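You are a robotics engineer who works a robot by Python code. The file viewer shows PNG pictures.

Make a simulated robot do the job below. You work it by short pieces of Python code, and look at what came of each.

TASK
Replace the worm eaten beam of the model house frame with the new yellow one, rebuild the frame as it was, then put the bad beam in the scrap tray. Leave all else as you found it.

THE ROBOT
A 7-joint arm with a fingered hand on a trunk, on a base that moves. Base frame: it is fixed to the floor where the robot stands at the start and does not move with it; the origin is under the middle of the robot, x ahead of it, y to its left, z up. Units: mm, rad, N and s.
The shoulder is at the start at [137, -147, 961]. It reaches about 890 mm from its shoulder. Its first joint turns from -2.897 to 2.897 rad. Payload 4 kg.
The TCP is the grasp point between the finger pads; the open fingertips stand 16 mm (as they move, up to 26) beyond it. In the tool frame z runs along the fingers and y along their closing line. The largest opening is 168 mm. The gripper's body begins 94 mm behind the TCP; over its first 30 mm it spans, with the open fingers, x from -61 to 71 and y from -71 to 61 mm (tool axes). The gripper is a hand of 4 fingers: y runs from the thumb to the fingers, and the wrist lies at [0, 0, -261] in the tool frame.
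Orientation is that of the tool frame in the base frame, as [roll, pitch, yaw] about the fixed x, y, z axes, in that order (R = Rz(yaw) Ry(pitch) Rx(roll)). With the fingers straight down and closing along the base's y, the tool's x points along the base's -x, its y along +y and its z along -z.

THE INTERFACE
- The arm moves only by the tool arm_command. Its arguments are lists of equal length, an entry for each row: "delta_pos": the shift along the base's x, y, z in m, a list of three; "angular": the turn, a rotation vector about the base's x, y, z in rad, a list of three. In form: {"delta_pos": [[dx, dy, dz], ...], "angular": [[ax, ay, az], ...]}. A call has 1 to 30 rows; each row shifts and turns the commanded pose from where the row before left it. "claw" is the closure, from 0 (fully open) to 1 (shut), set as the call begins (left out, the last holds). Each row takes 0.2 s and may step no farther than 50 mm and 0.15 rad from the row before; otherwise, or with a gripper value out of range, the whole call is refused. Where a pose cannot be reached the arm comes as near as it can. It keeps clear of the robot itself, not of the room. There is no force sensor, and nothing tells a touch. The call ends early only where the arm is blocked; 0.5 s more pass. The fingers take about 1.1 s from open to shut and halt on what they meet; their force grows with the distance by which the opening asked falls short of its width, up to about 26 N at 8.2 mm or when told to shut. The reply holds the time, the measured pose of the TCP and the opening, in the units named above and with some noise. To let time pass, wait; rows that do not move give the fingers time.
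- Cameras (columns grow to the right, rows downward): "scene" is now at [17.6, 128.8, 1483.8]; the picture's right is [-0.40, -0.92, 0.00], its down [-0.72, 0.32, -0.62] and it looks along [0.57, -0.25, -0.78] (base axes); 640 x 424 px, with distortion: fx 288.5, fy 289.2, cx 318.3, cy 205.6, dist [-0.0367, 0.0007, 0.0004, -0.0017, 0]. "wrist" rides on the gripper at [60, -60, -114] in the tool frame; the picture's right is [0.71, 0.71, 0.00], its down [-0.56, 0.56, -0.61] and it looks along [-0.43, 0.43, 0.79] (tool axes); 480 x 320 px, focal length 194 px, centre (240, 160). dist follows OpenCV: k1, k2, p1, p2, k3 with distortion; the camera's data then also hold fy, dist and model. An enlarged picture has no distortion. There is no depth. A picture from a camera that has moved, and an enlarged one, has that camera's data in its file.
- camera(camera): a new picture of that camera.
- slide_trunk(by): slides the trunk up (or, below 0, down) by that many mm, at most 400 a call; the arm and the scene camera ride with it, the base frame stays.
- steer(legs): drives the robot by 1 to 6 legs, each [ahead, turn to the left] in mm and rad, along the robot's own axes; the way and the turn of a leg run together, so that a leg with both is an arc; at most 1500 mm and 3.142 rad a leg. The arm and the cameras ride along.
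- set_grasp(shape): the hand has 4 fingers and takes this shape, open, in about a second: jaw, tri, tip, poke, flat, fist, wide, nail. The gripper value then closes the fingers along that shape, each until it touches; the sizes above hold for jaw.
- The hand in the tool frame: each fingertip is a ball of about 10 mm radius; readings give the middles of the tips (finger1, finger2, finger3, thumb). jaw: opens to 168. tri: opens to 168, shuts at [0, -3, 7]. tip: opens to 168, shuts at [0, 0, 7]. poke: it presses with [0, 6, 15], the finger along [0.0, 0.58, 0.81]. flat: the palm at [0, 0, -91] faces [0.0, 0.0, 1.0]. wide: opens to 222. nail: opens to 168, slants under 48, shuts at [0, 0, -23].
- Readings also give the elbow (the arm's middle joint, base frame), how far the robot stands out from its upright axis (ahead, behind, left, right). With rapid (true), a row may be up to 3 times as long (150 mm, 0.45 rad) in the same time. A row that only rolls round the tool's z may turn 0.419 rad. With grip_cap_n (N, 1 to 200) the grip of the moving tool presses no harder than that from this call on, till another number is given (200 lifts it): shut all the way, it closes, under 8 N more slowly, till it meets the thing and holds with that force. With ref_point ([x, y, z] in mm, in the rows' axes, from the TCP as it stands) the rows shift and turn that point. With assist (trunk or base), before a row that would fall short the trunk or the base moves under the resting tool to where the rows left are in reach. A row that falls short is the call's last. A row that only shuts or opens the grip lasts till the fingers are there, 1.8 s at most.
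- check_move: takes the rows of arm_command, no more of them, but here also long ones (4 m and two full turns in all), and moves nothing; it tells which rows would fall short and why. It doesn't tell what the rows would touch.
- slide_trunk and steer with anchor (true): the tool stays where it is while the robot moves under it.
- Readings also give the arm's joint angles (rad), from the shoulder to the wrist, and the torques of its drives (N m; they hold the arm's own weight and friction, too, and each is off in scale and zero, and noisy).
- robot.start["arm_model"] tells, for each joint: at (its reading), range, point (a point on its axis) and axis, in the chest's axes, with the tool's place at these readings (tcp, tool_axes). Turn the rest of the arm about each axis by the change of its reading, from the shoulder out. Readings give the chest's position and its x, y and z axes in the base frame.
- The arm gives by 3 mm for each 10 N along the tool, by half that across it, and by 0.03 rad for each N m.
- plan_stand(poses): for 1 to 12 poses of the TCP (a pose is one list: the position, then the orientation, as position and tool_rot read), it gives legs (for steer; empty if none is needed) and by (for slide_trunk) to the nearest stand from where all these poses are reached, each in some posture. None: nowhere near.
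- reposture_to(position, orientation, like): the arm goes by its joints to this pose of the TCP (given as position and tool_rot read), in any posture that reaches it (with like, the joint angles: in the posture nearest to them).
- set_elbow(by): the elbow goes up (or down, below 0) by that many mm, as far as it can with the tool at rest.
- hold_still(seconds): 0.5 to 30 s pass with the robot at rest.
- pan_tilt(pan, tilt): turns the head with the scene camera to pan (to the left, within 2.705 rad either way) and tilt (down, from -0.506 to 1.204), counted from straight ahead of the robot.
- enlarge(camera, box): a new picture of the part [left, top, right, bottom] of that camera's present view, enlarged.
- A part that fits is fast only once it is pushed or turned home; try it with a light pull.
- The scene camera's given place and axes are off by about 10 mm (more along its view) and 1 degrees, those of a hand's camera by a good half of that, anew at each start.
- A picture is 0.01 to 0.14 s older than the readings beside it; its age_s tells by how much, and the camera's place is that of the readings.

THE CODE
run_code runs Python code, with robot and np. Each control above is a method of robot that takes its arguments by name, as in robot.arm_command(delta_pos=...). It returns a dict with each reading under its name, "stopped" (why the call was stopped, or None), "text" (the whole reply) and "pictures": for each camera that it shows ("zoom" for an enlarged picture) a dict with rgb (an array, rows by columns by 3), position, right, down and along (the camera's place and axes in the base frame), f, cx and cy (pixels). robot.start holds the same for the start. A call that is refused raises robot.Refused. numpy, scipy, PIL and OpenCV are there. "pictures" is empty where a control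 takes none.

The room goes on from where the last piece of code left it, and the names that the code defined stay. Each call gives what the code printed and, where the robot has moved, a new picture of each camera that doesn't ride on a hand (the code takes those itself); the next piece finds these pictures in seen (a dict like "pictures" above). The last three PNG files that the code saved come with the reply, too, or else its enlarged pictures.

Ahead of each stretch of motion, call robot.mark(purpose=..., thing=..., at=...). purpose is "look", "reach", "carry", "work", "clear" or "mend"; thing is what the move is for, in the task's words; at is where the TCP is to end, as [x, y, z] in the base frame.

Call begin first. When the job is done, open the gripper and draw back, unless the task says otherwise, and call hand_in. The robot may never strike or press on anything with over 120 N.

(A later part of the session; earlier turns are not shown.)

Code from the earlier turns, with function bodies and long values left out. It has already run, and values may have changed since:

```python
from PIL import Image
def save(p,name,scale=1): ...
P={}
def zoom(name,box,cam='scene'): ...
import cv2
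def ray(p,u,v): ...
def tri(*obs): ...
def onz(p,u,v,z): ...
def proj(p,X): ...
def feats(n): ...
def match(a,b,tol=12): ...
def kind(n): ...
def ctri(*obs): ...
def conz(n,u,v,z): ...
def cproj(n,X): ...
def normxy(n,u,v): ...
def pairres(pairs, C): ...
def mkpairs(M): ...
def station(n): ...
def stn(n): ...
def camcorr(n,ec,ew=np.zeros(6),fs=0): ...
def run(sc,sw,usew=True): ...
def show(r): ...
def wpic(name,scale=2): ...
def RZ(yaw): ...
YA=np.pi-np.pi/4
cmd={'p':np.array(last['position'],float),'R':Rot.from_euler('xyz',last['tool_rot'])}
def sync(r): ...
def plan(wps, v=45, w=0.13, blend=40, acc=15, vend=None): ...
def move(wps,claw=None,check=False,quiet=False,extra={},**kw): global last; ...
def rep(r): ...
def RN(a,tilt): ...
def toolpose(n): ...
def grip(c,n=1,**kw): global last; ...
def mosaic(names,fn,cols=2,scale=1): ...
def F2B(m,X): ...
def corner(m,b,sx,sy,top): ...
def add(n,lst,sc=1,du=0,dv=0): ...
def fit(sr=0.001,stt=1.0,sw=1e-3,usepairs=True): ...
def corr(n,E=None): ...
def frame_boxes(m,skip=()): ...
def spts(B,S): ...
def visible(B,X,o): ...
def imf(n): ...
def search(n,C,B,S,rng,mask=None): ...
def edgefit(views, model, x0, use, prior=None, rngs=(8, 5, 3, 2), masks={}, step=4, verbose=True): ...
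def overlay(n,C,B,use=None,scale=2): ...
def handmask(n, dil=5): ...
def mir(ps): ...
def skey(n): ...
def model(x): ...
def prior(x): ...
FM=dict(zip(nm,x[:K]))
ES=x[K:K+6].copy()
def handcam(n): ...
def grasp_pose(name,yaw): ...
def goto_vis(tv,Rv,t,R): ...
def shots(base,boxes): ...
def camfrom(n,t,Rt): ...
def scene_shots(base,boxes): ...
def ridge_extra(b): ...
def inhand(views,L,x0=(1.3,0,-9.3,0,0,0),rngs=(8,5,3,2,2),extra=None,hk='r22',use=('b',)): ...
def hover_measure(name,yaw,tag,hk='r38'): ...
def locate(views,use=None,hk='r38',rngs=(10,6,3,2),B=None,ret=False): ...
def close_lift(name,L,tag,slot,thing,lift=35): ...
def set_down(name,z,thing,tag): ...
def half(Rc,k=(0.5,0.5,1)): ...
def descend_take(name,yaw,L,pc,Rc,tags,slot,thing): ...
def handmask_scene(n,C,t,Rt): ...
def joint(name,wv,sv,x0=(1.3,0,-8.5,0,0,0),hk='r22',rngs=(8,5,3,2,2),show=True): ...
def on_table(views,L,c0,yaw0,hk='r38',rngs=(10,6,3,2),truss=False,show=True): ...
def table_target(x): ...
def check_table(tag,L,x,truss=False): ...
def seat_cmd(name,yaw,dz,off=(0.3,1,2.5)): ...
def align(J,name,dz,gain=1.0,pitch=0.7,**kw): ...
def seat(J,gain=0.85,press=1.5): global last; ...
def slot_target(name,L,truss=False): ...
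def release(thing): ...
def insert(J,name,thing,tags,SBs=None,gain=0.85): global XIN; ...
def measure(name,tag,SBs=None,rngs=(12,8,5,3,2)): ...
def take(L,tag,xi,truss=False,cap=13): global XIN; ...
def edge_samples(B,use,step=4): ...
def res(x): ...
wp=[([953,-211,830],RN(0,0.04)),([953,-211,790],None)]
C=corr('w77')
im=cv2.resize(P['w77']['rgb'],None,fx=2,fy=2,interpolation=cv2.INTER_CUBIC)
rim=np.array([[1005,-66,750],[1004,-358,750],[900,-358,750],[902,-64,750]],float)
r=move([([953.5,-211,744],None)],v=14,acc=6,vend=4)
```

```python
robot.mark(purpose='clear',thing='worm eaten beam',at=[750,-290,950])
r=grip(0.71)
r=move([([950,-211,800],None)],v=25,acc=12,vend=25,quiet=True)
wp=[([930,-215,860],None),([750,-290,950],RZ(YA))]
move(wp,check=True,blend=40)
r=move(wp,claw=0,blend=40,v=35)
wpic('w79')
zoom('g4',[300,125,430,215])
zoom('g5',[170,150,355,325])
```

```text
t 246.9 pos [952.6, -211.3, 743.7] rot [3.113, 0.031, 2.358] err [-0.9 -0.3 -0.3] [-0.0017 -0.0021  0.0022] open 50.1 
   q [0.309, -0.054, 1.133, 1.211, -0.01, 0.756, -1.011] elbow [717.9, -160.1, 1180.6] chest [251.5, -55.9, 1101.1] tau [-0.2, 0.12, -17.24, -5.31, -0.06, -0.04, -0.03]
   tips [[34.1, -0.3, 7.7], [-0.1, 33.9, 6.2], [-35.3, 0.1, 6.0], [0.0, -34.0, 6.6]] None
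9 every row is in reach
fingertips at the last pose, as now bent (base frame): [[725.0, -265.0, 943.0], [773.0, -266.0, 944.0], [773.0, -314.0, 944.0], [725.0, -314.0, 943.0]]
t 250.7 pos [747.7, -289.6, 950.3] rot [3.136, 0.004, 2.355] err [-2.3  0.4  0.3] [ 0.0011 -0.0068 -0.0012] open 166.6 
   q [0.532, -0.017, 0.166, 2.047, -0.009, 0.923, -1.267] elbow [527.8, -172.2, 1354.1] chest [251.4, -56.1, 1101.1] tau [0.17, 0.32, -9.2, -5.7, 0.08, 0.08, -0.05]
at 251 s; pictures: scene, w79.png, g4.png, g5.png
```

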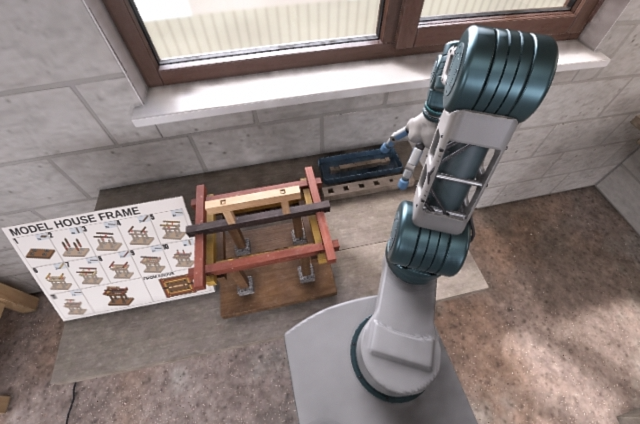

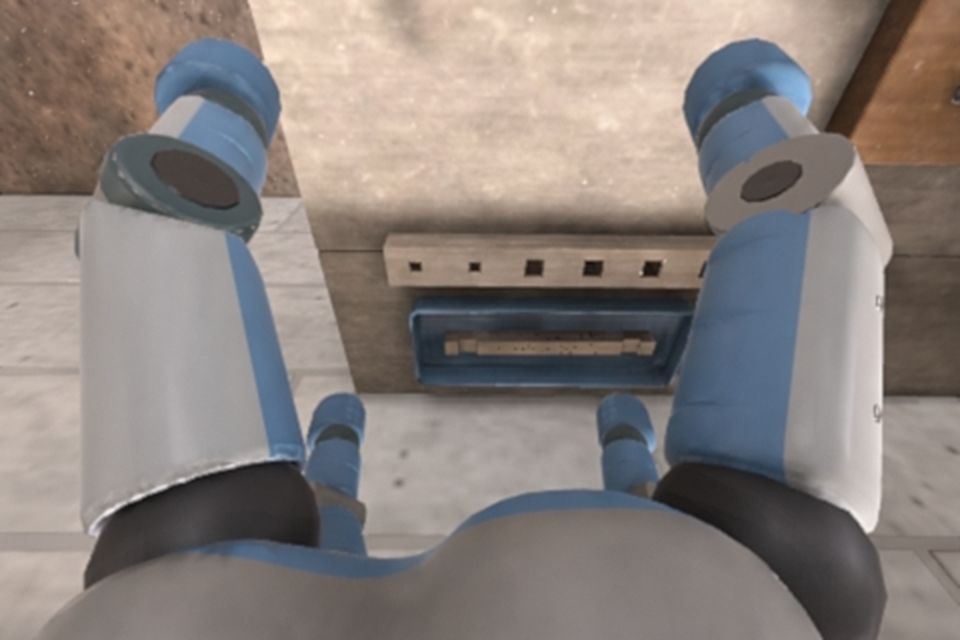

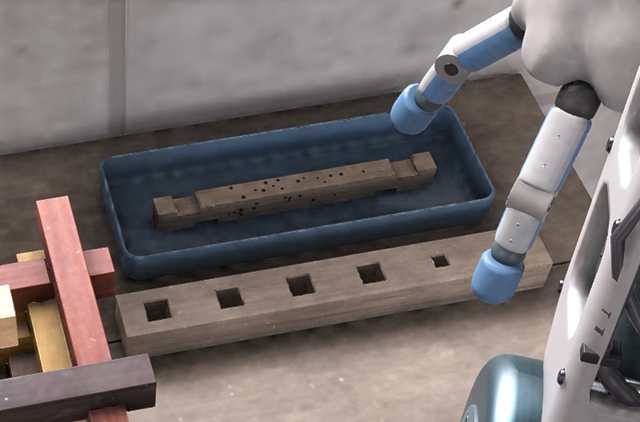

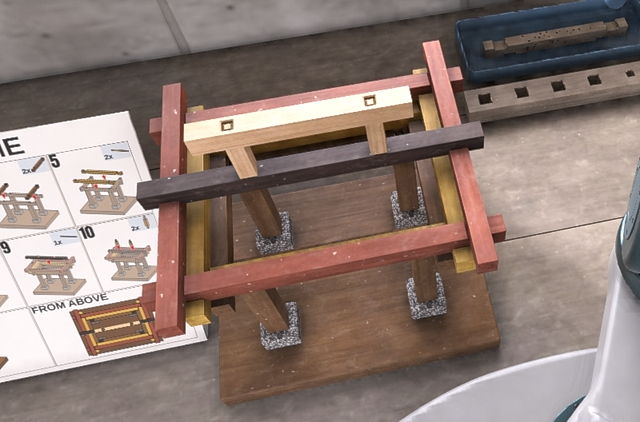

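```python
hv=scene_shots('h80',[[168,172,275,243],[245,158,352,229],[168,230,275,301],[245,205,352,276]])
parts=['yR','lF','lB','cL','cR','k','r'];fv=['f75'+k for k in 'abcd']
def model(x):
    B=frame_boxes(FM)
    for i,n in enumerate(parts): c,R,h=B[n];B[n]=(c+[0,0,x[12+i]],R,h)
    C={n:camcorr(n,ES+x[:6]) for n in hv};C.update({n:camcorr(n,ES+x[6:12]) for n in fv});return B,C
x=edgefit(hv+fv,model,np.zeros(19),parts+['yL','mF','mB'],lambda x:x/np.r_[[.001]*3,[1.5]*3,[.001]*3,[1.5]*3,[5]*7],rngs=(8,5,3,2))
print(dict(zip(parts,x[12:].round(2))),x[:12].round(4))
B,C=model(x);mosaic([overlay(n,C[n],frame_boxes(FM),scale=1) for n in hv],'m.png')
```

```text
n {'h80a': 455, 'h80b': 484, 'h80c': 338, 'h80d': 494, 'f75a': 451, 'f75b': 480, 'f75c': 375, 'f75d': 488} med 0.54
{'yR': np.float64(-0.91), 'lF': np.float64(-0.24), 'lB': np.float64(-0.67), 'cL': np.float64(-0.62), 'cR': np.float64(0.01), 'k': np.float64(-0.94), 'r': np.float64(-1.14)} [ 0.      0.0032  0.0016 -2.9037  0.1793 -1.0252  0.0001  0.0021  0.002  -2.0524  0.2569 -0.939 ]
at 251 s; pictures: m.png
```

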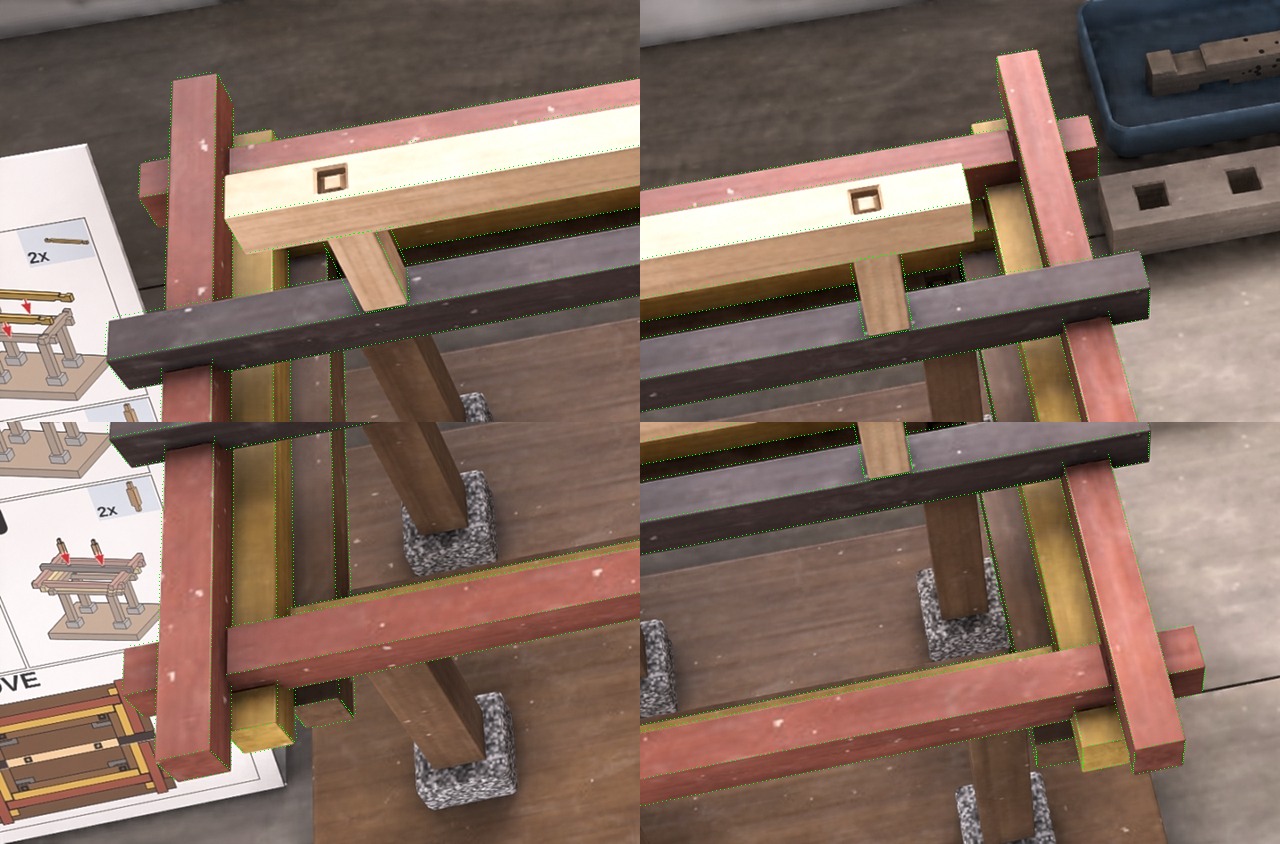

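Request:
hand_in()

```text
Handed in.
```

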